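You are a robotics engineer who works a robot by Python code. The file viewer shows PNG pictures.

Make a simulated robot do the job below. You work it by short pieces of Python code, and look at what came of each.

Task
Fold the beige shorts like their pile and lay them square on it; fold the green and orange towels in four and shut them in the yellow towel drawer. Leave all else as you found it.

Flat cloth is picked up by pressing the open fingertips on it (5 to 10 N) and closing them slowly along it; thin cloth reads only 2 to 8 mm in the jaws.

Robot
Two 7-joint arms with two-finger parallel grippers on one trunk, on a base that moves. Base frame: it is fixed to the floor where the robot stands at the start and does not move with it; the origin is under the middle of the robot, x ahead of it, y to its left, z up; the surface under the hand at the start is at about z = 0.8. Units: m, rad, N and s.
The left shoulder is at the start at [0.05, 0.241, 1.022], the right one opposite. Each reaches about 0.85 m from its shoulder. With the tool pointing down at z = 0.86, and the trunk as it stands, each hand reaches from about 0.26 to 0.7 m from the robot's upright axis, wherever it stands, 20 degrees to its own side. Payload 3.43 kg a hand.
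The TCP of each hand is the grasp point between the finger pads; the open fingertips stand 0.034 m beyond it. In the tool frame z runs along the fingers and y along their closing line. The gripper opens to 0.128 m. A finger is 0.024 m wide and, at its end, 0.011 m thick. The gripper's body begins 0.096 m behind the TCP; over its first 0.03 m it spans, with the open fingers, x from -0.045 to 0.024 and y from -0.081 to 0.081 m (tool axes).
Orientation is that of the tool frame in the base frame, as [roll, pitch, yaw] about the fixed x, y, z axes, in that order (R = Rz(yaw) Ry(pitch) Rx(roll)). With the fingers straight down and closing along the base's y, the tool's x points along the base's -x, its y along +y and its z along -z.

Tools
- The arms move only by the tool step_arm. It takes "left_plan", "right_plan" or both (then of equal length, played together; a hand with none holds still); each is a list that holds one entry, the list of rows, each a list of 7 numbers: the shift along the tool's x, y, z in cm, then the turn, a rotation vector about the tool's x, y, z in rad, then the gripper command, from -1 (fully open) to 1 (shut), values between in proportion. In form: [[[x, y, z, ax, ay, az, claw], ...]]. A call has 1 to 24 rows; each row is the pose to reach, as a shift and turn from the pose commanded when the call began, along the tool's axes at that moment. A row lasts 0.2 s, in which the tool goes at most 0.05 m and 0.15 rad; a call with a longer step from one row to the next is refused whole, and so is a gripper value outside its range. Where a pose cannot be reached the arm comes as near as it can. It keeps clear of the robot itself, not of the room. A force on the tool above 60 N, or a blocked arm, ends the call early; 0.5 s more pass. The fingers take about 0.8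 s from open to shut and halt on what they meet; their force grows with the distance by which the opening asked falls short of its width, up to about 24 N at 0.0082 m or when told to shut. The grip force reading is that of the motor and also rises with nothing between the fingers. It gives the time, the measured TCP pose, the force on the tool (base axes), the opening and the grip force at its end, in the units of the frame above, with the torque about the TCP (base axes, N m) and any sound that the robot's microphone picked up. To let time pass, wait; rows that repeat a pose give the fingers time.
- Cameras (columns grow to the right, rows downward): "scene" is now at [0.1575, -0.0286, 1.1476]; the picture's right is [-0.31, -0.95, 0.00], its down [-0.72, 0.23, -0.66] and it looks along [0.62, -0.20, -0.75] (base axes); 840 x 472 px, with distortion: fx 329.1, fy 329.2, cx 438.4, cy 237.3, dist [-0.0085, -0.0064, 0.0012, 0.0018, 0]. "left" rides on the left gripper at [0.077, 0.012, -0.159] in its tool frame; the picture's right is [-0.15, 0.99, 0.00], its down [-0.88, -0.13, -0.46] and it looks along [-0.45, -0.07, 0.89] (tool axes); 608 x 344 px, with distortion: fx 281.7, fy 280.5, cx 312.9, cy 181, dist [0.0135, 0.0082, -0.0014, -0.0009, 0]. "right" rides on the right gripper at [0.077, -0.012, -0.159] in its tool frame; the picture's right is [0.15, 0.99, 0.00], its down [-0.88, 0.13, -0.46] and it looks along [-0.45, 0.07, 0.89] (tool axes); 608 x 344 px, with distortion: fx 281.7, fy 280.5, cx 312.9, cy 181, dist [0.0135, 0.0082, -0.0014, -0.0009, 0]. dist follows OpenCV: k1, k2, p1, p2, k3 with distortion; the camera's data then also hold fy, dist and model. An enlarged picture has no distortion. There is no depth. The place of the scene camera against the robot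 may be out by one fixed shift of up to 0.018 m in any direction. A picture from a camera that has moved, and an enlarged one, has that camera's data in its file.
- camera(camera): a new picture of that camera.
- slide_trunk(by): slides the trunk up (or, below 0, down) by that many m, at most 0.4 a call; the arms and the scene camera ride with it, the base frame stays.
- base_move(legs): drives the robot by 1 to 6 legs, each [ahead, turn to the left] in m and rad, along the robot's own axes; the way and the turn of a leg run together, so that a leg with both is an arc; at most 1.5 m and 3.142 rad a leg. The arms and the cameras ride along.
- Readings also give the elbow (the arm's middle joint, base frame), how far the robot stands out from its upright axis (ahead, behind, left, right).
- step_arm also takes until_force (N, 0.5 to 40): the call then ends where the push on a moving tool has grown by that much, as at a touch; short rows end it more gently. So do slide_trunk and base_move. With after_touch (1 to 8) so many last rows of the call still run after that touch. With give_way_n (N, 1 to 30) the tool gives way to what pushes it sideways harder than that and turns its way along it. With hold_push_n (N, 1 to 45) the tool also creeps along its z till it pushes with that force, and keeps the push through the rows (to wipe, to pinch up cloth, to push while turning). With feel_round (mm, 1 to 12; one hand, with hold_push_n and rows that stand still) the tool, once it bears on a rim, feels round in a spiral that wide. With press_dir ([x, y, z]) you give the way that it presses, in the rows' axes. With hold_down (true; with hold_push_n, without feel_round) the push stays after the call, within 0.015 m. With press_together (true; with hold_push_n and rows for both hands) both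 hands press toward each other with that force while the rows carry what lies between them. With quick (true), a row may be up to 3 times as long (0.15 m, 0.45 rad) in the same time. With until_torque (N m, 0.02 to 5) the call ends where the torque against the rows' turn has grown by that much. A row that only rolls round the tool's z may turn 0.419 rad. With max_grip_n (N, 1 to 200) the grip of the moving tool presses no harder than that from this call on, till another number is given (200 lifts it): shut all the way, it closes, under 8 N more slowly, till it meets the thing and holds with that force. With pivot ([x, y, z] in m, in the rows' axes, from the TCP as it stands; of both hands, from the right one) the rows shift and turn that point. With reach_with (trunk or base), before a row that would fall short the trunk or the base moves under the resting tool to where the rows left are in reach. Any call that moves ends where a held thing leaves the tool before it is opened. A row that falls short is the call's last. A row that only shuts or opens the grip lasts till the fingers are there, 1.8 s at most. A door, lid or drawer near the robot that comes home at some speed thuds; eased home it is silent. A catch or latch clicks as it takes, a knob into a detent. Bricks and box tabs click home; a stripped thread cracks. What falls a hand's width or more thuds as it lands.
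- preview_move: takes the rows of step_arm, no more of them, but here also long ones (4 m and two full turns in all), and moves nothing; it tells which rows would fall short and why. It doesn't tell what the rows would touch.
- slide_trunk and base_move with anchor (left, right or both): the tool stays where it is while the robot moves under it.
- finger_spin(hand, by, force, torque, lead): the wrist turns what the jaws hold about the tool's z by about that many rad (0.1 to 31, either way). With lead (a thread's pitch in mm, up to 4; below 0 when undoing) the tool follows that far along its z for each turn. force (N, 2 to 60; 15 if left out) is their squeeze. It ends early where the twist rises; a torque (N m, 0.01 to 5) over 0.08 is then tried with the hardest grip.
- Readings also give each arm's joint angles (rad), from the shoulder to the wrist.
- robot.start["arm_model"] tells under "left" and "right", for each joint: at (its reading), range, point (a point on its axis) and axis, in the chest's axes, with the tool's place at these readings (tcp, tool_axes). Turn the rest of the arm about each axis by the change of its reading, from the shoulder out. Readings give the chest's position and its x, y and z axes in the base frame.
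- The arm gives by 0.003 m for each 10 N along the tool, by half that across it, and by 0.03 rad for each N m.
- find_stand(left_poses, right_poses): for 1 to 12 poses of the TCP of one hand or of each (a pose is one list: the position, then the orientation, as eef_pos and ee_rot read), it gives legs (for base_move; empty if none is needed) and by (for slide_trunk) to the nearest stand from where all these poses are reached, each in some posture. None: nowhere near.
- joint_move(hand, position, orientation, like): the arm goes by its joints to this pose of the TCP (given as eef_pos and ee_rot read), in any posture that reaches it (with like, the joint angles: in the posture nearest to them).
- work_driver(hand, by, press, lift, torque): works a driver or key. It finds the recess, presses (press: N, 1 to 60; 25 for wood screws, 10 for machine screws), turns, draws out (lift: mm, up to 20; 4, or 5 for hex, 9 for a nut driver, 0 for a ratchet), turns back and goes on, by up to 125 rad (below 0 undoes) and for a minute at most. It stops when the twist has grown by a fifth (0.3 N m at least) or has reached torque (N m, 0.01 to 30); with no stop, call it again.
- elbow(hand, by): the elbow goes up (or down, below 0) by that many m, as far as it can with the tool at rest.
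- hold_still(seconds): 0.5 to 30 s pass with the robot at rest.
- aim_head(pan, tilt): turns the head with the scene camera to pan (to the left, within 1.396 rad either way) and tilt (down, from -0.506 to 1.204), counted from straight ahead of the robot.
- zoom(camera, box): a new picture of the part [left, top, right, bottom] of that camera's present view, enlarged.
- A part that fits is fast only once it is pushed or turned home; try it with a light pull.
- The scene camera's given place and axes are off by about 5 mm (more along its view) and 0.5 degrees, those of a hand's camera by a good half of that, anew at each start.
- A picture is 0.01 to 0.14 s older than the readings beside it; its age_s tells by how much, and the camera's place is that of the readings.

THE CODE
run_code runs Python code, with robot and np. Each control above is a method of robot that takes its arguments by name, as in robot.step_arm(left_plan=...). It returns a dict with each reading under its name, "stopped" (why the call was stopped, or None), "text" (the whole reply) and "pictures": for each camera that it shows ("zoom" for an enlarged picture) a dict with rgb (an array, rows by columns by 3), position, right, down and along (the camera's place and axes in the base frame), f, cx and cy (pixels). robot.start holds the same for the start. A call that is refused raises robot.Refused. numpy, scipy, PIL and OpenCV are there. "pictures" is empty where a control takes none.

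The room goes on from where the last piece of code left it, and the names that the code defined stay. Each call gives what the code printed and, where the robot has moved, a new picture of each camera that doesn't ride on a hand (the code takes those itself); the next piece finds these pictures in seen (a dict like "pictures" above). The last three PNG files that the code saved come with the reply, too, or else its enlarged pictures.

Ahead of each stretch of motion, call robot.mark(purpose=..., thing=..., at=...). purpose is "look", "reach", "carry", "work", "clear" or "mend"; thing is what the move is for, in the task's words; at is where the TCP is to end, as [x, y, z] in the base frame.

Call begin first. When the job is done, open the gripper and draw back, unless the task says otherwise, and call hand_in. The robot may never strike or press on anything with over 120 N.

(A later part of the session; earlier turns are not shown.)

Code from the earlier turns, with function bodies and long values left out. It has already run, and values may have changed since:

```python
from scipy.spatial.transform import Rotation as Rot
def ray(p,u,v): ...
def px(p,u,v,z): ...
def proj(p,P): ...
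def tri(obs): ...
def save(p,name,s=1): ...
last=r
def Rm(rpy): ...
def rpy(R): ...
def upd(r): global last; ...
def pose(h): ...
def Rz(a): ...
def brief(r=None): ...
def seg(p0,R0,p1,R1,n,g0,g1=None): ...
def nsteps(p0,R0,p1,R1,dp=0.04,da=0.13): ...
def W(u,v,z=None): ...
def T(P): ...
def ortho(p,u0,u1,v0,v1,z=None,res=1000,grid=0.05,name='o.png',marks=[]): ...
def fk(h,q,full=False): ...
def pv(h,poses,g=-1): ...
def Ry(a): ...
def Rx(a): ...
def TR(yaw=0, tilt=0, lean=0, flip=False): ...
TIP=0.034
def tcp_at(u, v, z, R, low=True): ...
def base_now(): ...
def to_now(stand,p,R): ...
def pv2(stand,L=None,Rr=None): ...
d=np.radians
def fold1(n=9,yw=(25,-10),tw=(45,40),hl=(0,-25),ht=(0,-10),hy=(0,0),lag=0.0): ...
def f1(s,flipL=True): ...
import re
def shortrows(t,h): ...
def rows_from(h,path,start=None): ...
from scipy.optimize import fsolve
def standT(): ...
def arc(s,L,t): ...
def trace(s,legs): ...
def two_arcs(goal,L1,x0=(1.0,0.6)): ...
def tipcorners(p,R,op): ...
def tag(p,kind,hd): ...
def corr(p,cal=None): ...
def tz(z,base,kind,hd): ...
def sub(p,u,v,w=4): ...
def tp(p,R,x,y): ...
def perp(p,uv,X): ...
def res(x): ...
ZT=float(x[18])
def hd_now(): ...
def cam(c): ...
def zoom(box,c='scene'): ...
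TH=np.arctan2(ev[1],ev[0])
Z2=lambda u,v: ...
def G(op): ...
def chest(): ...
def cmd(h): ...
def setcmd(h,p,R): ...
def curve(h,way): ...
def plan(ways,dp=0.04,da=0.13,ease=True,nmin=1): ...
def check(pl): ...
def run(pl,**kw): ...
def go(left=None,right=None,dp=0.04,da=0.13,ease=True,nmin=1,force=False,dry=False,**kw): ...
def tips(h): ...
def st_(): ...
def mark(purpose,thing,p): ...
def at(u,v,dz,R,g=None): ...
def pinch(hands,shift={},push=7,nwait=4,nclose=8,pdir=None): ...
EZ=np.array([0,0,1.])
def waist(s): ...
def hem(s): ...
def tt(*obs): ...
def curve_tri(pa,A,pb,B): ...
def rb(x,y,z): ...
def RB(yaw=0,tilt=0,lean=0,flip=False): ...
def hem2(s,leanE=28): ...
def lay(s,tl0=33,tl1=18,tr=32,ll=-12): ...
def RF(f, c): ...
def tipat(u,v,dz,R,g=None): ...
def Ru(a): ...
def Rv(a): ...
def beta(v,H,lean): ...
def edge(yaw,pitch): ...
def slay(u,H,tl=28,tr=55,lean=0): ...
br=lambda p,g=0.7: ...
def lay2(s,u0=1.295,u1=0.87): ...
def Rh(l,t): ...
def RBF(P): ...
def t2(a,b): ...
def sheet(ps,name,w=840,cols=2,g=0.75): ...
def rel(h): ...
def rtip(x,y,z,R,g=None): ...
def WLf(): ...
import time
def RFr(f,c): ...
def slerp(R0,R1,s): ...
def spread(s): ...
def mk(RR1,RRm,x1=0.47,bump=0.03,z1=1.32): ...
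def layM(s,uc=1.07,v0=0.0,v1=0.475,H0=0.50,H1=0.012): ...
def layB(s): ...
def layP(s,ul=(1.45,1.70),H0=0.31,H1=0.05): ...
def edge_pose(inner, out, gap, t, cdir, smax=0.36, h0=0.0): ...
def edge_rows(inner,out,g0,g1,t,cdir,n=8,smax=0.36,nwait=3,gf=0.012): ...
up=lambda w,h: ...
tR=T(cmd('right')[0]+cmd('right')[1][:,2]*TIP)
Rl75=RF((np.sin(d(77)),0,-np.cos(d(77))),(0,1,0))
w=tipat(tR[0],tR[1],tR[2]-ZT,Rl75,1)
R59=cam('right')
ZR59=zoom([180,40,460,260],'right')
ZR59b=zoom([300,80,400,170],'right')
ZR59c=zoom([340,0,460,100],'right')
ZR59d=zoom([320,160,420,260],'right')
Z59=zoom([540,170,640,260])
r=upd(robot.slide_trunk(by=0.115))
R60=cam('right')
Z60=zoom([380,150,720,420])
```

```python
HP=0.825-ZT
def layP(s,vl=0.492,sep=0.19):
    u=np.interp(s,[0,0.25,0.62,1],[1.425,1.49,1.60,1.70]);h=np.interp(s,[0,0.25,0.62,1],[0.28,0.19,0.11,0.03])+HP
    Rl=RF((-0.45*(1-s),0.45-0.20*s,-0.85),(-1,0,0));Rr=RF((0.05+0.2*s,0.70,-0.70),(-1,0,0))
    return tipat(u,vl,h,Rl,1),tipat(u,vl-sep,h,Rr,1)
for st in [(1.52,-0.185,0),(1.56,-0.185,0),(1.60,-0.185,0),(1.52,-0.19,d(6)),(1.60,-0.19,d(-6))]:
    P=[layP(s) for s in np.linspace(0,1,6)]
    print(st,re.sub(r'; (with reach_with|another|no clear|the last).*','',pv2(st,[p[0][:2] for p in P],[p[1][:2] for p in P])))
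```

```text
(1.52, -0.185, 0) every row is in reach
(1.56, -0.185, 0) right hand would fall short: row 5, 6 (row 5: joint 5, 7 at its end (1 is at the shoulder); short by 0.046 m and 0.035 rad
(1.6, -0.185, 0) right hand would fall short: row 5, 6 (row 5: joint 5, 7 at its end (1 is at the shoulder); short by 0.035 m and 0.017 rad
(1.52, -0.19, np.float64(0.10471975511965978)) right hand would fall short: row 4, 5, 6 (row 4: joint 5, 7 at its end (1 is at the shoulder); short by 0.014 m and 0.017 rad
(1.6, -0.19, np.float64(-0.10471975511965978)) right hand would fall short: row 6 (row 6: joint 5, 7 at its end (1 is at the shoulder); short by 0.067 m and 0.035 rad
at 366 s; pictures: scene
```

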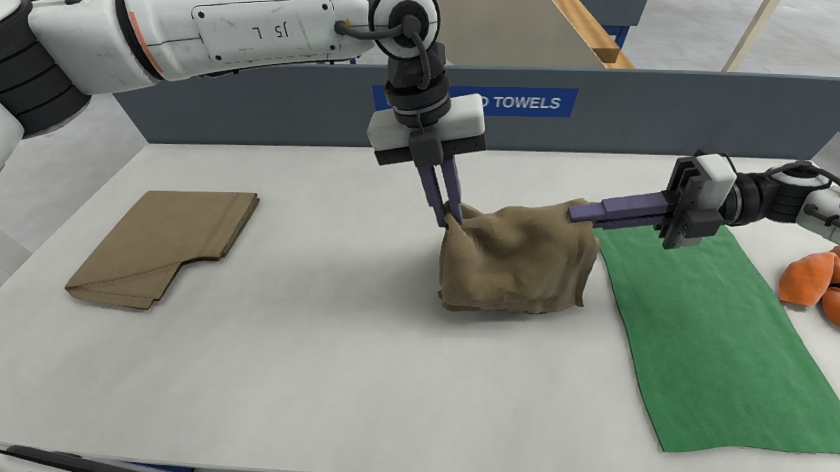

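```python
from scipy.optimize import least_squares
AM=robot.start['arm_model']
def fk(h,q,pts=False):
    m=AM[h];R=np.eye(3);t=np.zeros(3);P=[]
    for i in range(7):
        a=np.array(m['axis'][i]);a/=np.linalg.norm(a);p=np.array(m['point'][i]);P.append(R@p+t)
        Ri=Rot.from_rotvec(a*(q[i]-m['at'][i])).as_matrix();t=R@(p-Ri@p)+t;R=R@Ri
    out=(R@np.array(m['tcp'])+t,R@np.array(m['tool_axes']).T)
    return out+(P,) if pts else out
c_,Q_=chest()
for h in('left','right'):
    p,R=fk(h,last[h+'_joint angles']);pp,RR_=pose(h);print(c_+Q_@p-pp,Rot.from_matrix((Q_@R).T@RR_).magnitude(),AM[h]['range'])
def inchest(stand,p,R,cz=None):
    cz=last['chest position'][2] if cz is None else cz
    Q=Rz(TH+stand[2]);return Q.T@(p-W(stand[0],stand[1],cz)),Q.T@R
def ik(h,p,R,q0,w=0.02):
    rg=np.array(AM[h]['range']);q0=np.clip(np.array(q0,float),rg[:,0]+1e-3,rg[:,1]-1e-3)
    def f(q):
        a,B=fk(h,q);return np.r_[(a-p)*10,Rot.from_matrix(R.T@B).as_rotvec()*2,w*(q-q0)]
    s=least_squares(f,q0,bounds=(rg[:,0],rg[:,1]));return s.x,np.linalg.norm(s.fun[:6])
def track(h,stand,ws,q0,cz=None,show=True):
    q=np.array(q0)
    for w_ in ws:
        q,e=ik(h,*inchest(stand,w_[0],w_[1],cz),q)
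        if show: print(' ',h[0],np.round(q,2),round(e,3),'elbow',np.round(fk(h,q,True)[2][3],2),'wrist',np.round(fk(h,q,True)[2][5],2))
    return q
st=(1.55,-0.185,0);P=[layP(s) for s in np.linspace(0,1,6)]
track('right',st,[p[1] for p in P],last['right_joint angles']);track('left',st,[p[0] for p in P],last['left_joint angles'])
```

```text
[-0.0005 -0.0001 -0.0003] 0.0017308821185003044 [[-1.15192, 2.96706], [-0.40143, 2.56563], [-2.56563, 2.56563], [0.03491, 2.51327], [-2.86234, 2.86234], [-2.00713, 2.00713], [-3.00197, 3.00197]]
[-0.0001 -0.0006  0.0001] 0.0020354963554318197 [[-1.15192, 2.96706], [-0.40143, 2.56563], [-2.56563, 2.56563], [0.03491, 2.51327], [-2.86234, 2.86234], [-2.00713, 2.00713], [-3.00197, 3.00197]]
  r [ 1.33  0.63 -1.01  2.33 -2.27  1.89  2.9 ] 0.001 elbow [ 0.31 -0.41 -0.05] wrist [ 0.3  -0.14  0.08]
  r [ 1.2   0.53 -1.2   2.3  -2.51  1.8   2.98] 0.0 elbow [ 0.31 -0.38 -0.09] wrist [ 0.3 -0.1  0. ]
  r [ 1.08  0.38 -1.3   2.19 -2.71  1.74  3.  ] 0.0 elbow [ 0.31 -0.34 -0.13] wrist [ 0.3  -0.05 -0.05]
  r [ 0.99  0.23 -1.36  2.02 -2.86  1.66  3.  ] 0.006 elbow [ 0.31 -0.29 -0.17] wrist [ 0.3  -0.   -0.09]
  r [ 0.97  0.12 -1.42  1.83 -2.86  1.53  3.  ] 0.124 elbow [ 0.31 -0.26 -0.17] wrist [ 0.31  0.04 -0.12]
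  r [ 0.95 -0.01 -1.48  1.61 -2.86  1.38  3.  ] 0.214 elbow [ 0.3  -0.22 -0.18] wrist [ 0.32  0.08 -0.16]
  l [ 1.76 -0.07 -1.55  0.78 -1.49  1.07 -0.82] 0.001 elbow [0.35 0.2  0.06] wrist [ 0.56 -0.01  0.1 ]
  l [ 1.68  0.06 -1.63  0.93 -1.54  1.03 -0.76] 0.0 elbow [0.36 0.24 0.03] wrist [0.57 0.02 0.04]
  l [ 1.63  0.16 -1.69  1.   -1.57  1.03 -0.75] 0.0 elbow [0.36 0.27 0.02] wrist [0.57 0.06 0.  ]
  l [ 1.59  0.23 -1.74  1.02 -1.6   1.04 -0.78] 0.0 elbow [0.36 0.29 0.  ] wrist [ 0.58  0.1  -0.03]
  l [ 1.55  0.26 -1.79  0.98 -1.62  1.06 -0.82] 0.0 elbow [ 0.35  0.3  -0.01] wrist [ 0.59  0.12 -0.07]
  l [ 1.5   0.26 -1.84  0.89 -1.63  1.08 -0.88] 0.0 elbow [ 0.35  0.3  -0.03] wrist [ 0.6   0.15 -0.11]
at 366 s; pictures: none, as the robot has not moved
```

```python
def layP(s,vl=0.492,sep=0.19):
    u=np.interp(s,[0,0.25,0.62,1],[1.425,1.49,1.60,1.70]);h=np.interp(s,[0,0.25,0.62,1],[0.28,0.19,0.11,0.03])+HP
    Rl=RF((-0.55*(1-s)**1.3,0.55-0.33*s,-0.68-0.3*s),(-1,0,0));Rr=RF((0.12*s,0.72,-0.68),(-1,0,0))
    return tipat(u,vl,h,Rl,1),tipat(u,vl-sep,h,Rr,1)
for st in [(1.69,-0.205,d(-22)),(1.72,-0.21,d(-28))]:
    P=[layP(s) for s in np.linspace(0,1,6)];print(st)
    track('right',st,[p[1] for p in P],last['right_joint angles']);track('left',st,[p[0] for p in P],last['left_joint angles'])
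    print(re.sub(r'; (with reach_with|another|no clear|the last).*','',pv2(st,[p[0][:2] for p in P],[p[1][:2] for p in P])))
```

```text
(1.69, -0.205, np.float64(-0.3839724354387525))
  r [ 1.35  0.57 -1.07  2.   -2.25  1.49  2.45] 0.001 elbow [ 0.32 -0.39 -0.05] wrist [ 0.39 -0.13  0.07]
  r [ 1.22  0.49 -1.2   2.03 -2.45  1.43  2.57] 0.0 elbow [ 0.32 -0.37 -0.09] wrist [ 0.37 -0.09 -0.  ]
  r [ 1.14  0.35 -1.3   1.99 -2.62  1.41  2.66] 0.0 elbow [ 0.32 -0.33 -0.12] wrist [ 0.35 -0.04 -0.05]
  r [ 1.06  0.21 -1.39  1.89 -2.76  1.39  2.74] 0.0 elbow [ 0.32 -0.29 -0.15] wrist [ 0.33  0.01 -0.09]
  r [ 1.    0.08 -1.48  1.76 -2.86  1.33  2.81] 0.0 elbow [ 0.31 -0.25 -0.17] wrist [ 0.31  0.05 -0.14]
  r [ 1.07 -0.06 -1.69  1.59 -2.86  1.22  3.  ] 0.007 elbow [ 0.32 -0.2  -0.15] wrist [ 0.3   0.1  -0.18]
  l [ 1.82  0.28 -1.79  1.16 -1.77  0.79 -0.33] 0.001 elbow [0.35 0.31 0.07] wrist [0.56 0.09 0.06]
  l [ 1.77  0.34 -1.85  1.21 -1.76  0.85 -0.29] 0.0 elbow [0.34 0.33 0.05] wrist [0.56 0.12 0.02]
  l [ 1.74  0.39 -1.89  1.23 -1.71  0.93 -0.32] 0.0 elbow [0.34 0.34 0.04] wrist [ 0.56  0.15 -0.01]
  l [ 1.7   0.44 -1.92  1.2  -1.65  1.02 -0.39] 0.0 elbow [0.34 0.36 0.03] wrist [ 0.57  0.18 -0.03]
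  l [ 1.65  0.46 -1.95  1.14 -1.6   1.08 -0.48] 0.0 elbow [0.34 0.36 0.01] wrist [ 0.58  0.21 -0.06]
  l [ 1.58  0.5  -1.97  1.06 -1.56  1.1  -0.59] 0.0 elbow [ 0.33  0.37 -0.01] wrist [ 0.59  0.25 -0.1 ]
every row is in reach
(1.72, -0.21, np.float64(-0.4886921905584123))
  r [ 1.4   0.51 -1.13  1.86 -2.19  1.37  2.34] 0.001 elbow [ 0.33 -0.38 -0.04] wrist [ 0.42 -0.11  0.07]
  r [ 1.27  0.43 -1.23  1.91 -2.39  1.31  2.47] 0.0 elbow [ 0.33 -0.35 -0.08] wrist [ 0.4  -0.07 -0.  ]
  r [ 1.18  0.31 -1.32  1.89 -2.55  1.3   2.57] 0.0 elbow [ 0.33 -0.32 -0.11] wrist [ 0.37 -0.03 -0.05]
  r [ 1.1   0.18 -1.41  1.82 -2.69  1.28  2.65] 0.0 elbow [ 0.33 -0.28 -0.14] wrist [ 0.35  0.02 -0.09]
  r [ 1.02  0.05 -1.48  1.7  -2.81  1.23  2.72] 0.0 elbow [ 0.32 -0.24 -0.16] wrist [ 0.33  0.06 -0.14]
  r [ 1.02 -0.08 -1.63  1.55 -2.86  1.14  2.85] 0.0 elbow [ 0.31 -0.2  -0.16] wrist [ 0.3   0.1  -0.18]
  l [ 1.83  0.35 -1.83  1.18 -1.8   0.8  -0.27] 0.001 elbow [0.34 0.33 0.07] wrist [0.56 0.13 0.06]
  l [ 1.79  0.41 -1.88  1.24 -1.79  0.86 -0.23] 0.0 elbow [0.34 0.35 0.06] wrist [0.56 0.15 0.02]
  l [ 1.75  0.47 -1.92  1.26 -1.73  0.94 -0.26] 0.0 elbow [0.33 0.36 0.05] wrist [ 0.56  0.18 -0.01]
  l [ 1.72  0.52 -1.95  1.24 -1.67  1.02 -0.32] 0.0 elbow [0.33 0.38 0.03] wrist [ 0.57  0.21 -0.03]
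  l [ 1.67  0.55 -1.98  1.18 -1.61  1.08 -0.41] 0.0 elbow [0.32 0.39 0.02] wrist [ 0.57  0.24 -0.06]
  l [ 1.6   0.59 -1.99  1.12 -1.57  1.1  -0.51] 0.0 elbow [ 0.32  0.4  -0.  ] wrist [ 0.58  0.28 -0.1 ]
every row is in reach
at 366 s; pictures: scene
```

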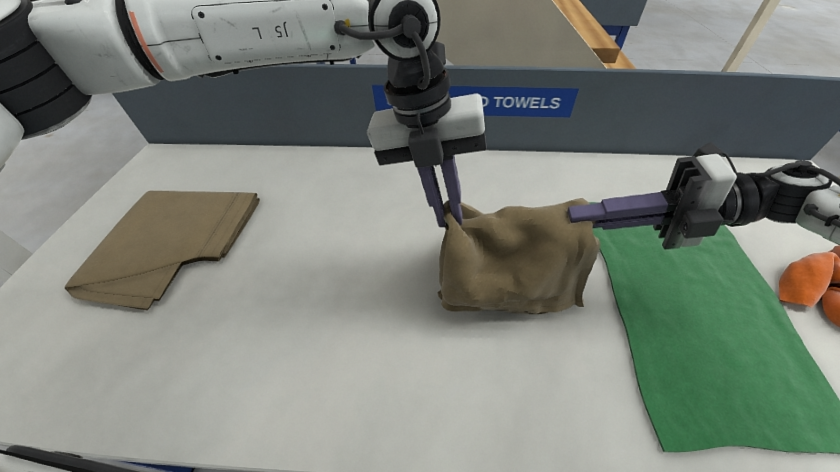

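```python
stP=(1.70,-0.215,d(-26))
eL,eR=layP(0)
eLn=to_now(stP,eL[0]+0.045*EZ,eL[1]);eRn=to_now(stP,eR[0]+0.045*EZ,eR[1])
tip=lambda p,R:p+R[:,2]*TIP
aL,aR=tip(*cmd('left')),tip(*cmd('right'));bL,bR=tip(*eLn),tip(*eRn)
RL0,RR0=cmd('left')[1],cmd('right')[1]
def swing(s,zs):
    m=(aL+aR)/2*(1-s)+(bL+bR)/2*s
    a0_=np.arctan2(*(aL-aR)[1::-1]);a1_=np.arctan2(*(bL-bR)[1::-1]);a=a0_+((a1_-a0_+np.pi)%(2*np.pi)-np.pi)*s
    L=0.168+(0.188-0.168)*zs;e=np.array([np.cos(a),np.sin(a),0])*L/2
    l=m+e;r_=m-e;l[2]=aL[2]+(bL[2]-aL[2])*zs;r_[2]=aR[2]+(bR[2]-aR[2])*zs
    Rl=slerp(RL0,eLn[1],s);Rr=slerp(RR0,eRn[1],s)
    return (l-Rl[:,2]*TIP,Rl,1),(r_-Rr[:,2]*TIP,Rr,1)
ws=[swing(s,z) for s,z in [(0.02,0.45),(0.12,0.8),(0.3,1),(0.5,1),(0.75,1),(1,1)]]
track('right',standT(),[w_[1] for w_ in ws],last['right_joint angles']);track('left',standT(),[w_[0] for w_ in ws],last['left_joint angles'])
go(left=[w_[0] for w_ in ws],right=[w_[1] for w_ in ws],dry=True)
```

```text
r [ 1.3   0.95 -1.44  1.34 -0.34  1.24 -0.04] 0.0 elbow [ 0.24 -0.48 -0.05] wrist [ 0.52 -0.39 -0.09]
  r [ 1.43  1.04 -1.44  1.5  -0.39  1.1   0.19] 0.0 elbow [ 0.22 -0.5  -0.02] wrist [ 0.5  -0.38 -0.02]
  r [ 1.6   1.11 -1.51  1.72 -0.58  0.85  0.56] 0.0 elbow [ 0.21 -0.51  0.01] wrist [ 0.46 -0.35  0.03]
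  r [ 1.83  1.08 -1.7   1.89 -0.96  0.62  1.13] 0.001 elbow [ 0.21 -0.51  0.04] wrist [ 0.43 -0.3   0.06]
  r [ 1.97  0.89 -1.76  1.98 -1.64  0.7   2.08] 0.001 elbow [ 0.25 -0.47  0.08] wrist [ 0.41 -0.21  0.09]
  r [ 2.07  0.54 -1.79  1.84 -1.82  0.98  2.59] 0.0 elbow [ 0.29 -0.38  0.13] wrist [ 0.41 -0.11  0.12]
  l [ 1.82  0.44 -1.59  1.51 -1.29  1.48  1.15] 0.0 elbow [0.33 0.35 0.07] wrist [0.49 0.1  0.1 ]
  l [ 1.91  0.39 -1.56  1.38 -1.29  1.58  0.96] 0.0 elbow [0.33 0.34 0.1 ] wrist [0.5  0.1  0.16]
  l [ 1.97  0.33 -1.57  1.25 -1.4   1.57  0.64] 0.0 elbow [0.33 0.32 0.12] wrist [0.51 0.1  0.19]
  l [ 1.95  0.32 -1.61  1.22 -1.54  1.44  0.34] 0.0 elbow [0.33 0.32 0.11] wrist [0.52 0.1  0.18]
  l [ 1.91  0.33 -1.65  1.2  -1.69  1.2  -0.01] 0.0 elbow [0.33 0.32 0.1 ] wrist [0.54 0.11 0.15]
  l [ 1.83  0.34 -1.67  1.13 -1.78  0.92 -0.4 ] 0.0 elbow [0.34 0.33 0.07] wrist [0.56 0.13 0.11]
19 rows: every row is in reach
at 366 s; pictures: scene
```

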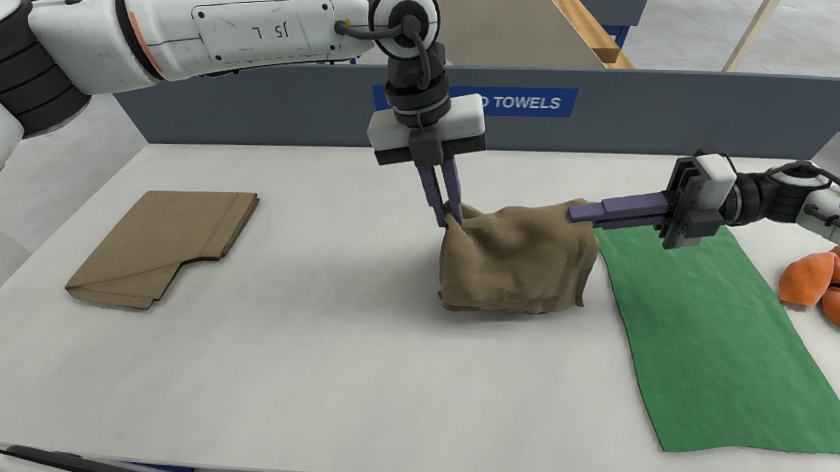

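```python
eL,eR=layP(0,sep=0.178)
eLn=to_now(stP,eL[0]+0.045*EZ,eL[1]);eRn=to_now(stP,eR[0]+0.045*EZ,eR[1]);bL,bR=tip(*eLn),tip(*eRn)
def swing(s,zs):
    m=(aL+aR)/2*(1-s)+(bL+bR)/2*s
    a0_=np.arctan2(*(aL-aR)[1::-1]);a1_=np.arctan2(*(bL-bR)[1::-1]);a=a0_+((a1_-a0_+np.pi)%(2*np.pi)-np.pi)*s
    L=0.168+(0.178-0.168)*zs;e=np.array([np.cos(a),np.sin(a),0])*L/2
    l=m+e;r_=m-e;l[2]=aL[2]+(bL[2]-aL[2])*zs;r_[2]=aR[2]+(bR[2]-aR[2])*zs
    Rl=slerp(RL0,eLn[1],s);Rr=slerp(RR0,eRn[1],s)
    return (l-Rl[:,2]*TIP,Rl,1),(r_-Rr[:,2]*TIP,Rr,1)
ws=[swing(s,z) for s,z in [(0.02,0.45),(0.12,0.8),(0.3,1),(0.5,1),(0.75,1),(1,1)]]
mark('carry','beige shorts',ws[-1][0][0])
r=go(left=[w_[0] for w_ in ws],right=[w_[1] for w_ in ws],dp=0.03,da=0.11);st_()
R61=cam('right');L61=cam('left');sheet([L61,R61],'a.png',g=0.65);Z61=zoom([300,20,700,330]);save(br(Z61,0.65),'b.png',1.5)
```

```text
t 371.6 stand [ 0.9939 -0.192  -0.1006] chest z 1.2181
  left tip [0.9925 0.5661 1.1475] F [-2.0, -3.0, -1.1] open 0.005 ff 24.3 q [1.822, 0.346, -1.641, 1.141, -1.808, 0.932, -0.389]
  right tip [0.9186 0.4004 1.1484] F [0.1, 2.6, -2.3] open 0.0043 ff 24.0 q [2.286, 0.438, -2.082, 1.794, -1.669, 0.745, 2.615]
at 372 s; pictures: scene, a.png, b.png
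```

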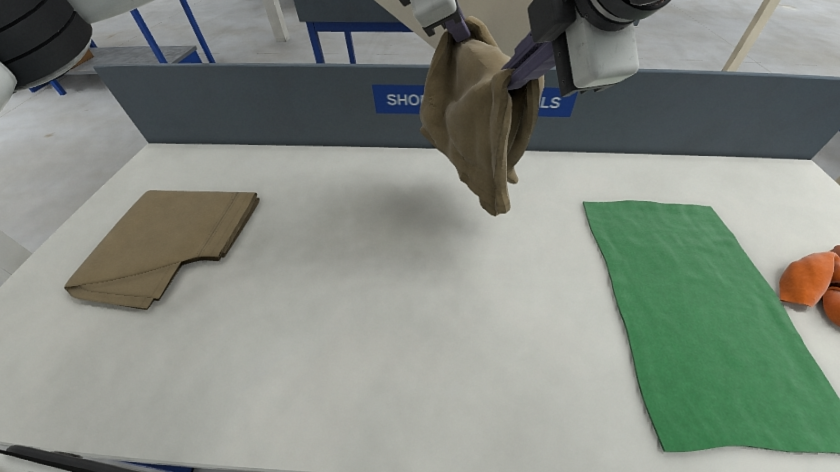

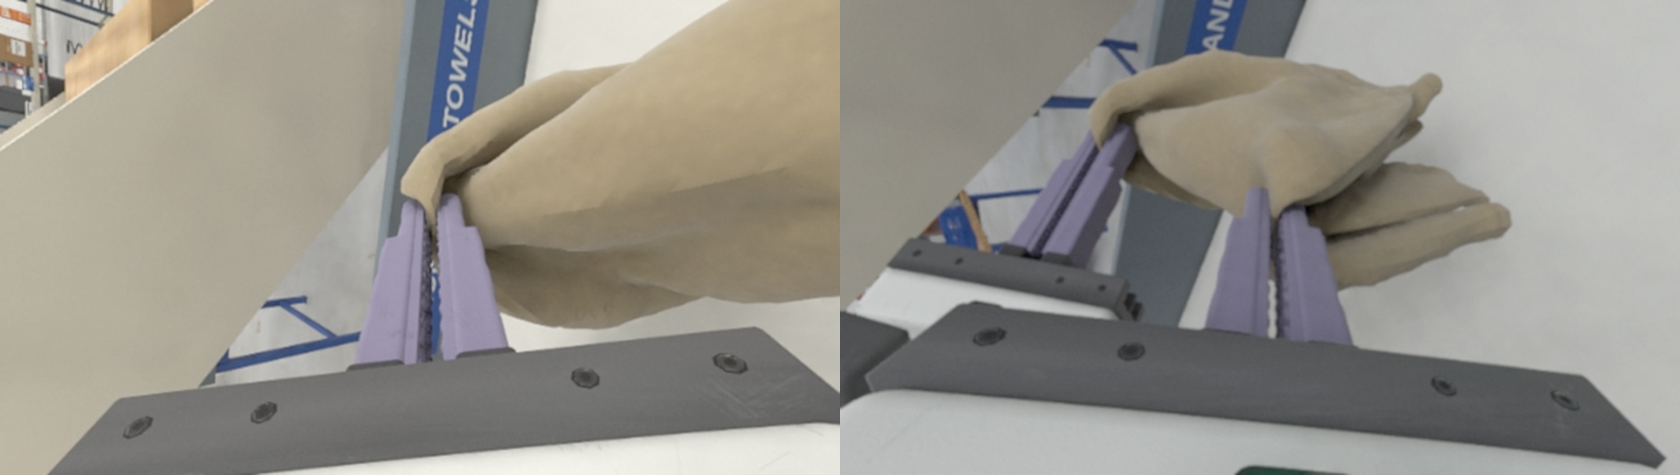

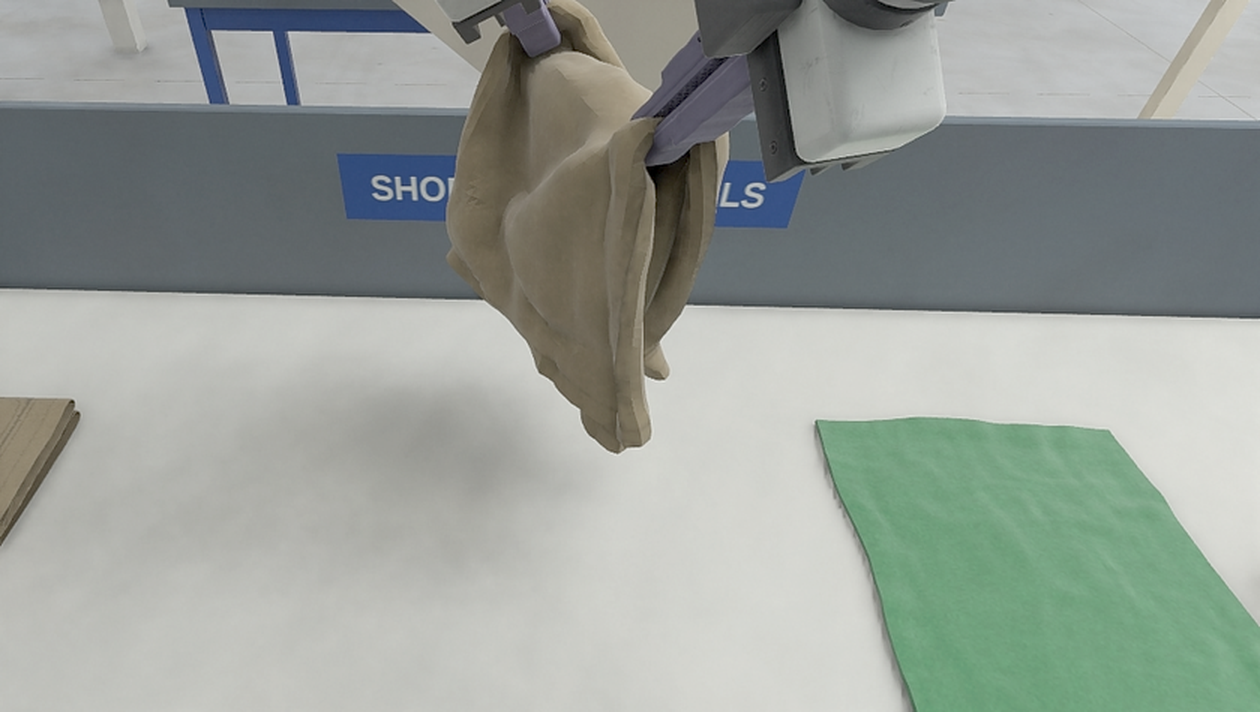

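```python
def layP(s,vl=0.497,sep=0.182):
    u=np.interp(s,[0,0.25,0.62,1],[1.425,1.49,1.60,1.70]);h=np.interp(s,[0,0.25,0.62,1],[0.28,0.19,0.11,0.03])+HP
    Rl=RF((-0.85+0.25*s,0.15-0.04*s,-0.50-0.28*s),(-1,0,0.8));Rr=RF((0.14*s,0.72-0.04*s,-0.68-0.04*s),(-1,0,0))
    return tipat(u,vl,h,Rl,1),tipat(u,vl-sep,h,Rr,1)
for st in [(1.70,-0.215,d(-26)),(1.72,-0.22,d(-31))]:
    P=[layP(s) for s in np.linspace(0,1,6)];print(st)
    track('right',st,[p[1] for p in P],last['right_joint angles']);track('left',st,[p[0] for p in P],last['left_joint angles'])
    print(re.sub(r'; (with reach_with|another|no clear|the last).*','',pv2(st,[p[0][:2] for p in P],[p[1][:2] for p in P])))
```

```text
(1.7, -0.215, np.float64(-0.4537856055185257))
  r [ 2.21  0.43 -2.12  1.83 -1.84  0.71  2.75] 0.0 elbow [ 0.29 -0.35  0.17] wrist [ 0.42 -0.1   0.07]
  r [ 2.02  0.33 -2.07  1.86 -2.12  0.77  3.  ] 0.0 elbow [ 0.32 -0.32  0.12] wrist [ 0.4  -0.06  0.  ]
  r [ 1.72  0.25 -1.87  1.82 -2.31  0.96  3.  ] 0.0 elbow [ 0.35 -0.3   0.04] wrist [ 0.38 -0.01 -0.05]
  r [ 1.51  0.12 -1.79  1.73 -2.45  1.06  3.  ] 0.0 elbow [ 0.36 -0.26 -0.02] wrist [ 0.36  0.03 -0.09]
  r [ 1.36 -0.01 -1.77  1.61 -2.55  1.07  3.  ] 0.0 elbow [ 0.35 -0.22 -0.07] wrist [ 0.35  0.08 -0.13]
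  r [ 1.24 -0.15 -1.79  1.44 -2.63  1.04  3.  ] 0.0 elbow [ 0.34 -0.18 -0.1 ] wrist [ 0.33  0.12 -0.17]
  l [ 1.45  0.4  -1.17  0.84 -1.26  0.89 -0.88] 0.001 elbow [ 0.34  0.35 -0.03] wrist [0.62 0.25 0.02]
  l [ 1.34  0.53 -1.19  0.96 -1.27  0.88 -0.91] 0.0 elbow [ 0.32  0.38 -0.06] wrist [ 0.61  0.29 -0.03]
  l [ 1.27  0.65 -1.2   1.03 -1.26  0.9  -0.95] 0.0 elbow [ 0.3   0.41 -0.07] wrist [ 0.59  0.33 -0.07]
  l [ 1.21  0.75 -1.22  1.07 -1.25  0.93 -1.02] 0.0 elbow [ 0.28  0.44 -0.08] wrist [ 0.57  0.38 -0.09]
  l [ 1.16  0.82 -1.23  1.06 -1.25  0.95 -1.09] 0.0 elbow [ 0.26  0.45 -0.08] wrist [ 0.56  0.41 -0.12]
  l [ 1.11  0.86 -1.24  1.01 -1.24  0.98 -1.18] 0.0 elbow [ 0.25  0.46 -0.09] wrist [ 0.54  0.45 -0.15]
every row is in reach
(1.72, -0.22, np.float64(-0.5410520681182421))
  r [ 2.17  0.34 -2.1   1.71 -1.75  0.65  2.6 ] 0.0 elbow [ 0.3  -0.33  0.16] wrist [ 0.44 -0.08  0.07]
  r [ 2.01  0.25 -2.08  1.75 -2.05  0.68  2.88] 0.0 elbow [ 0.33 -0.3   0.12] wrist [ 0.42 -0.04  0.  ]
  r [ 1.83  0.15 -2.    1.72 -2.22  0.78  3.  ] 0.0 elbow [ 0.35 -0.27  0.07] wrist [ 0.4   0.   -0.05]
  r [ 1.62  0.04 -1.89  1.65 -2.36  0.9   3.  ] 0.0 elbow [ 0.36 -0.23  0.01] wrist [ 0.37  0.05 -0.09]
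  r [ 1.45 -0.08 -1.86  1.53 -2.46  0.94  3.  ] 0.0 elbow [ 0.35 -0.2  -0.04] wrist [ 0.35  0.09 -0.13]
  r [ 1.32 -0.22 -1.87  1.38 -2.54  0.92  3.  ] 0.0 elbow [ 0.34 -0.16 -0.08] wrist [ 0.33  0.13 -0.17]
  l [ 1.45  0.51 -1.19  0.91 -1.27  0.86 -0.83] 0.0 elbow [ 0.33  0.38 -0.03] wrist [0.61 0.29 0.02]
  l [ 1.34  0.64 -1.21  1.02 -1.27  0.84 -0.86] 0.0 elbow [ 0.3   0.41 -0.05] wrist [ 0.59  0.33 -0.03]
  l [ 1.26  0.76 -1.22  1.1  -1.26  0.86 -0.91] 0.0 elbow [ 0.28  0.44 -0.07] wrist [ 0.57  0.37 -0.07]
  l [ 1.2   0.86 -1.23  1.14 -1.24  0.88 -0.97] 0.0 elbow [ 0.25  0.46 -0.07] wrist [ 0.55  0.41 -0.09]
  l [ 1.14  0.92 -1.25  1.13 -1.23  0.9  -1.04] 0.0 elbow [ 0.24  0.48 -0.08] wrist [ 0.53  0.44 -0.12]
  l [ 1.08  0.97 -1.26  1.09 -1.21  0.92 -1.13] 0.0 elbow [ 0.22  0.49 -0.08] wrist [ 0.51  0.48 -0.15]
every row is in reach
at 372 s; pictures: scene
```

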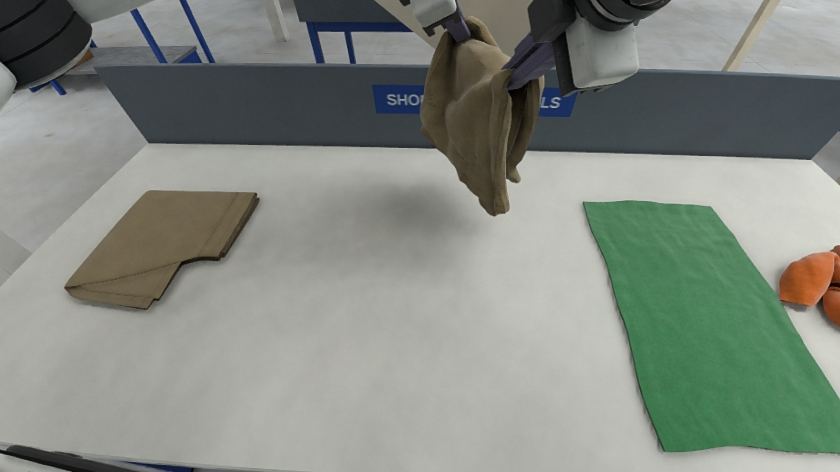

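```python
goal=np.array([1.71,-0.228,d(-29)]);s0=standT()
def plan3(s0,goal,R1,am):
    t1=am-s0[2];L1=-R1*abs(t1)
    def f(x):
        s=arc(arc(arc(s0,L1,t1),x[0],0),x[1],goal[2]-am);return (s-goal)[:2]
    x=fsolve(f,(0.7,0.3));return [[float(L1),float(t1)],[float(x[0]),0.0],[float(x[1]),float(goal[2]-am)]]
legs=plan3(s0,goal,0.24,d(85));print(legs)
s=s0
for l in legs: s=arc(s,*l);print(s)
mark('carry','beige shorts',layP(0)[0][0]+0.045*EZ)
r=upd(robot.base_move(legs=legs));print(r['stopped']);st_()
time.sleep(3.4)
R62=cam('right');L62=cam('left');sheet([L62,R62],'a.png',g=0.65)
```

```text
[[-0.38020072718793446, 1.5841696966163936], [0.8561105535352087, 0.0], [0.20493206887009321, -1.9896753472735358]]
[ 0.776  -0.4552  1.4835]
[ 1.6289 -0.3805  1.4835]
[ 1.71   -0.228  -0.5061]
None
t 385.9 stand [ 1.7151 -0.2419 -0.5096] chest z 1.2181
  left tip [1.4121 0.4549 1.1479] F [-2.6, -2.4, -0.8] open 0.0049 ff 23.8 q [1.82, 0.347, -1.635, 1.134, -1.799, 0.934, -0.405]
  right tip [1.4099 0.2732 1.1482] F [0.6, 2.1, -1.5] open 0.0041 ff 23.8 q [2.285, 0.438, -2.082, 1.798, -1.682, 0.749, 2.627]
at 388 s; pictures: scene, a.png
```

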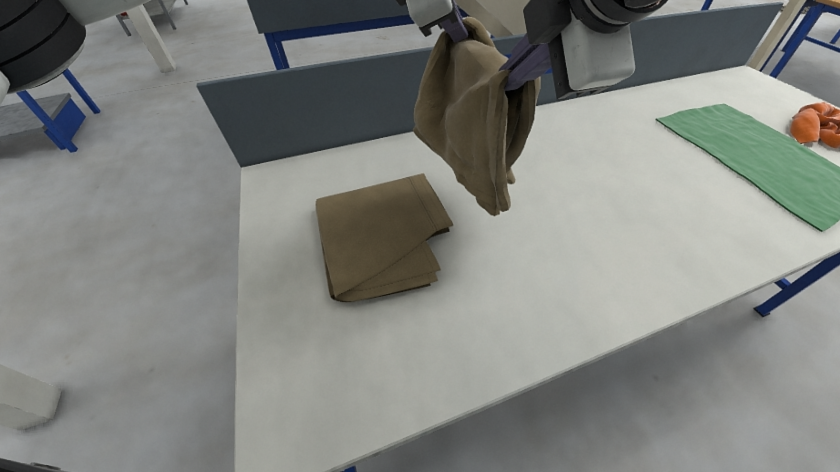

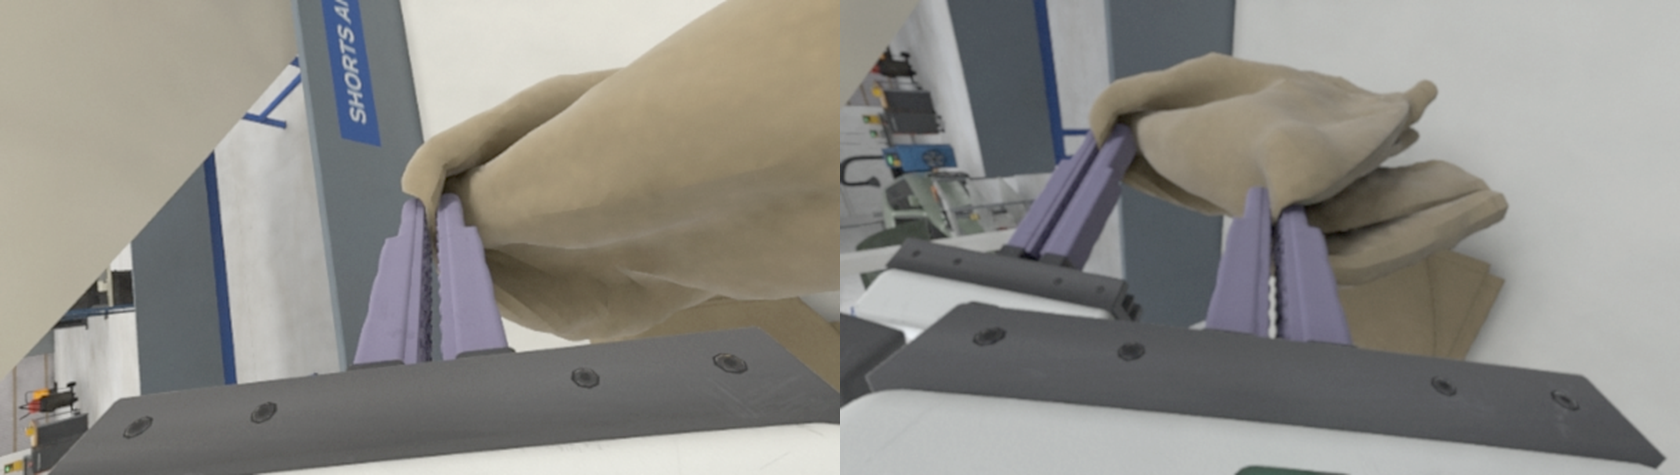

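```python
ZP62=zoom([290,160,490,315]);ortho(ZP62,1.38,1.80,0.15,0.60,z=0.825,res=1800,name='a.png')
S62=cam('scene');print('table corner/edge',T(px(S62,241,168,ZT)),T(px(S62,235,460,ZT)),T(px(S62,600,352,ZT)))
def layP(s,vl=0.497,sep=0.184):
    u=np.interp(s,[0,0.25,0.62,1],[1.425,1.49,1.60,1.70]);h=np.interp(s,[0,0.25,0.62,1],[0.28,0.19,0.11,0.03])+HP
    Rl=RF((-0.85+0.25*s,0.16-0.05*s,-0.50-0.28*s),(-1,0,0.8));Rr=RF((0.14*s,0.72-0.04*s,-0.68-0.04*s),(-1,0,0))
    return tipat(u,vl,h,Rl,1),tipat(u,vl-sep,h,Rr,1)
P=[layP(s) for s in [0,0.125,0.25,0.43,0.62,0.8,1]]
go(left=[p[0] for p in P],right=[p[1] for p in P],dry=True)
```

```text
table corner/edge [1.898  0.7563 0.7992] [1.8979 0.0607 0.7992] [1.3324 0.0075 0.7992]
19 rows: every row is in reach
at 388 s; pictures: scene, a.png
```

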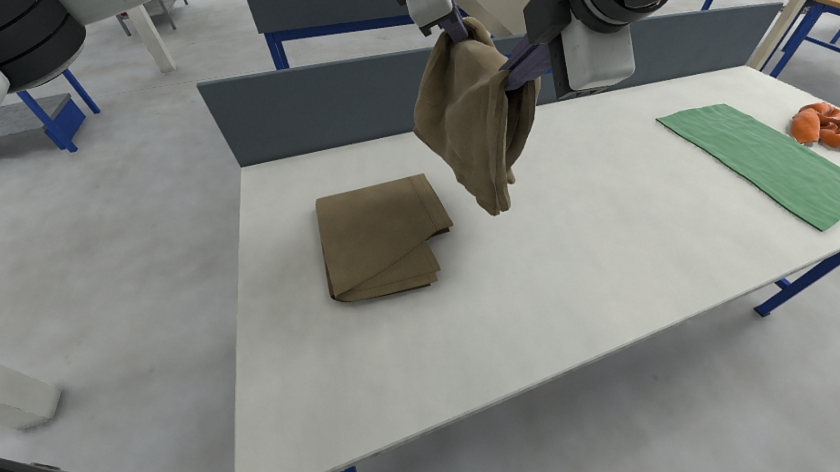

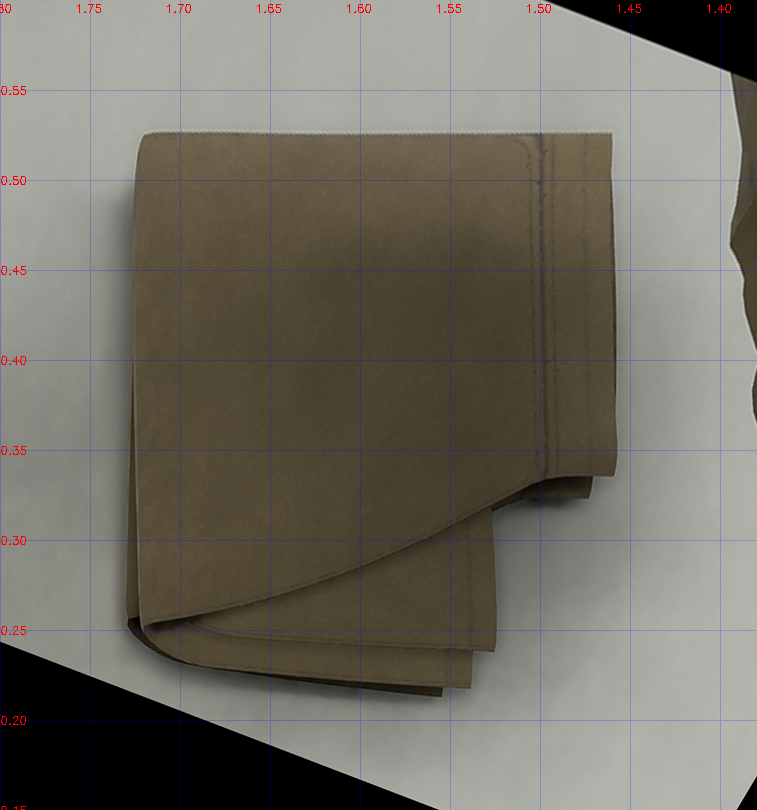

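```python
w=layP(0)
mark('carry','beige shorts',w[0][0])
r=go(left=[w[0]],right=[w[1]],dp=0.02,da=0.1);st_();time.sleep(3.4)
R63=cam('right');L63=cam('left');sheet([L63,R63],'a.png',g=0.65);Z63=zoom([280,0,620,320]);save(br(Z63,0.65),'b.png',1.5)
```

```text
t 390.2 stand [ 1.7151 -0.2418 -0.5096] chest z 1.2181
  left tip [1.4325 0.4978 1.0976] F [-2.4, -2.7, -1.9] open 0.0049 ff 23.8 q [1.489, 0.412, -1.215, 0.721, -1.182, 0.883, -0.963]
  right tip [1.4243 0.3138 1.1033] F [0.2, 2.5, -1.2] open 0.0041 ff 24.2 q [2.142, 0.339, -2.089, 1.663, -1.752, 0.667, 2.599]
at 391 s; pictures: scene, a.png, b.png
```

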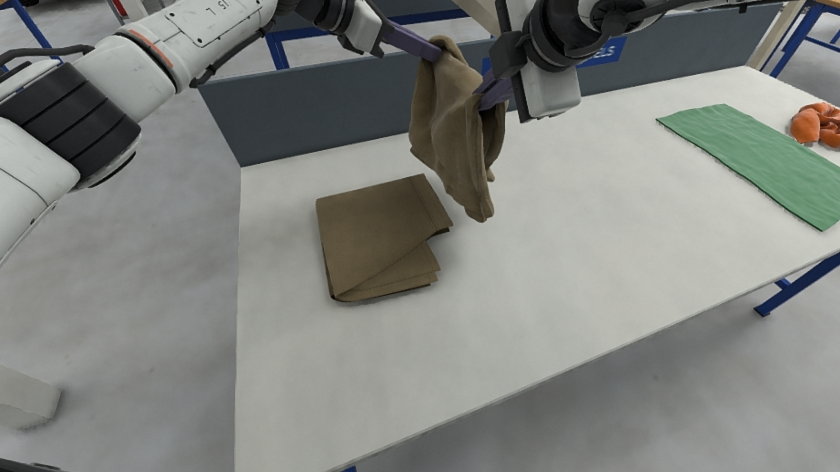

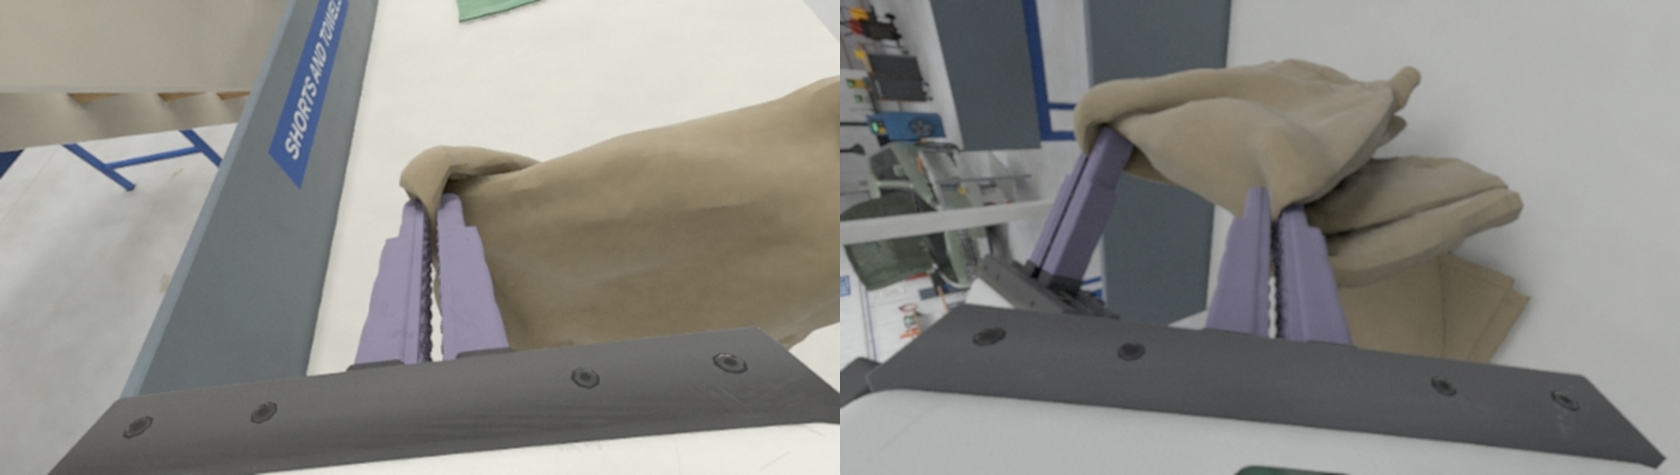

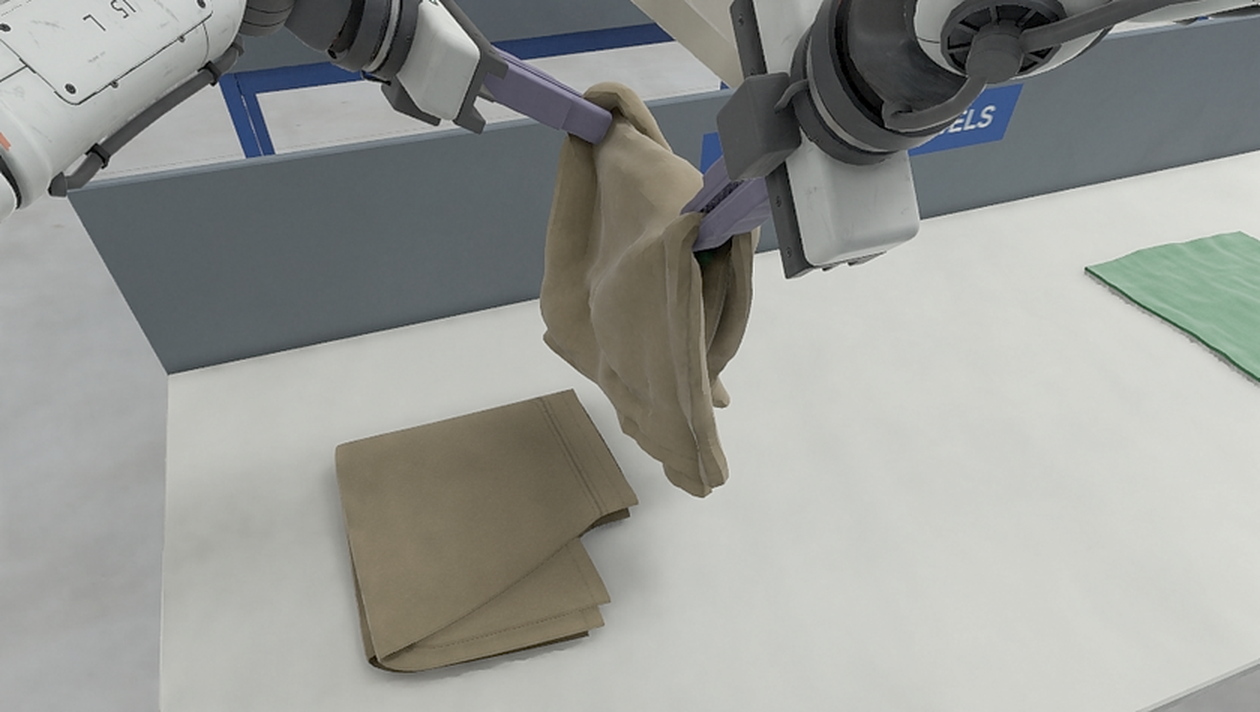

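```python
k=608/840
tt((Z63,715/1.5,488/1.5),(R63,(1519-840)*k,203*k));tt((Z63,727/1.5,405/1.5),(R63,(1415-840)*k,74*k))
for z in (0.90,0.92,0.94): print(T(px(Z63,545/1.5,340/1.5,z))-[0,0,ZT])
ZR63=zoom([300,10,540,240],'right');save(br(ZR63,0.6),'a.png',2)
```

```text
[1.427  0.2496 0.1153] [0.0044 0.0044]
[1.352  0.3729 0.0858] [0.0015 0.0015]
[1.4896 0.5194 0.1008]
[1.4972 0.4911 0.1208]
[1.5048 0.4628 0.1408]
at 391 s; pictures: a.png
```

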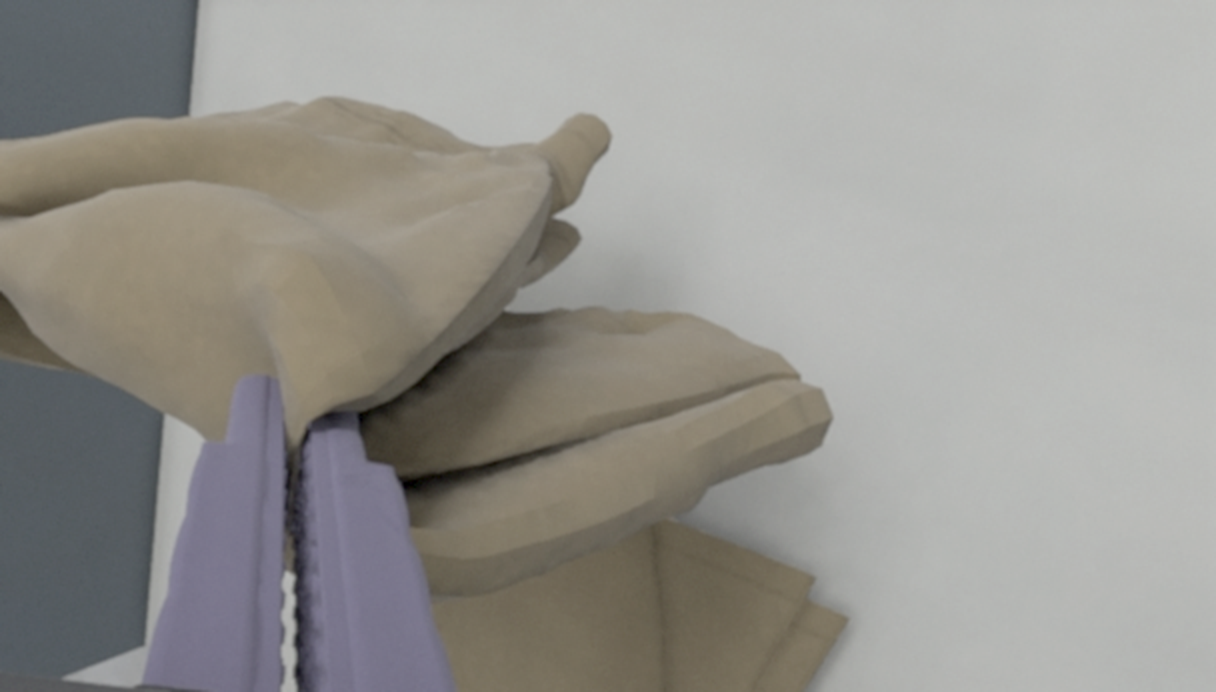

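```python
def layP(s,vl=0.503,sep=0.197):
    u=np.interp(s,[0,0.25,0.62,1],[1.425,1.495,1.612,1.705]);h=np.interp(s,[0,0.25,0.62,1],[0.28,0.19,0.11,0.032])+HP
    Rl=RF((-0.85+0.25*s,0.17-0.05*s,-0.50-0.28*s),(-1,0,0.8));Rr=RF((0.14*s,0.72-0.04*s,-0.68-0.04*s),(-1,0,0))
    return tipat(u,vl,h,Rl,1),tipat(u,vl-sep,h,Rr,1)
P=[layP(s) for s in [0.125,0.25,0.43,0.62]]
P2=[layP(s) for s in [0.125,0.25,0.43,0.62,0.8,1]];go(left=[p[0] for p in P2],right=[p[1] for p in P2],dry=True)
mark('carry','beige shorts',layP(1)[0][0])
r=go(left=[p[0] for p in P],right=[p[1] for p in P],dp=0.022);st_()
R64=cam('right');L64=cam('left');sheet([L64,R64],'a.png',g=0.65);Z64=zoom([240,100,560,340]);save(br(Z64,0.65),'b.png',1.5)
```

```text
11 rows: every row is in reach
t 394.2 stand [ 1.7151 -0.2418 -0.5096] chest z 1.2178
  left tip [1.6213 0.5002 0.928 ] F [-8.3, -1.2, -1.5] open 0.0049 ff 24.4 q [1.232, 0.789, -1.246, 0.969, -1.166, 0.937, -1.115]
  right tip [1.6054 0.3117 0.9341] F [5.6, -1.0, -0.2] open 0.0041 ff 23.9 q [1.386, 0.04, -1.67, 1.585, -2.478, 1.056, 2.831]
at 394 s; pictures: scene, a.png, b.png
```

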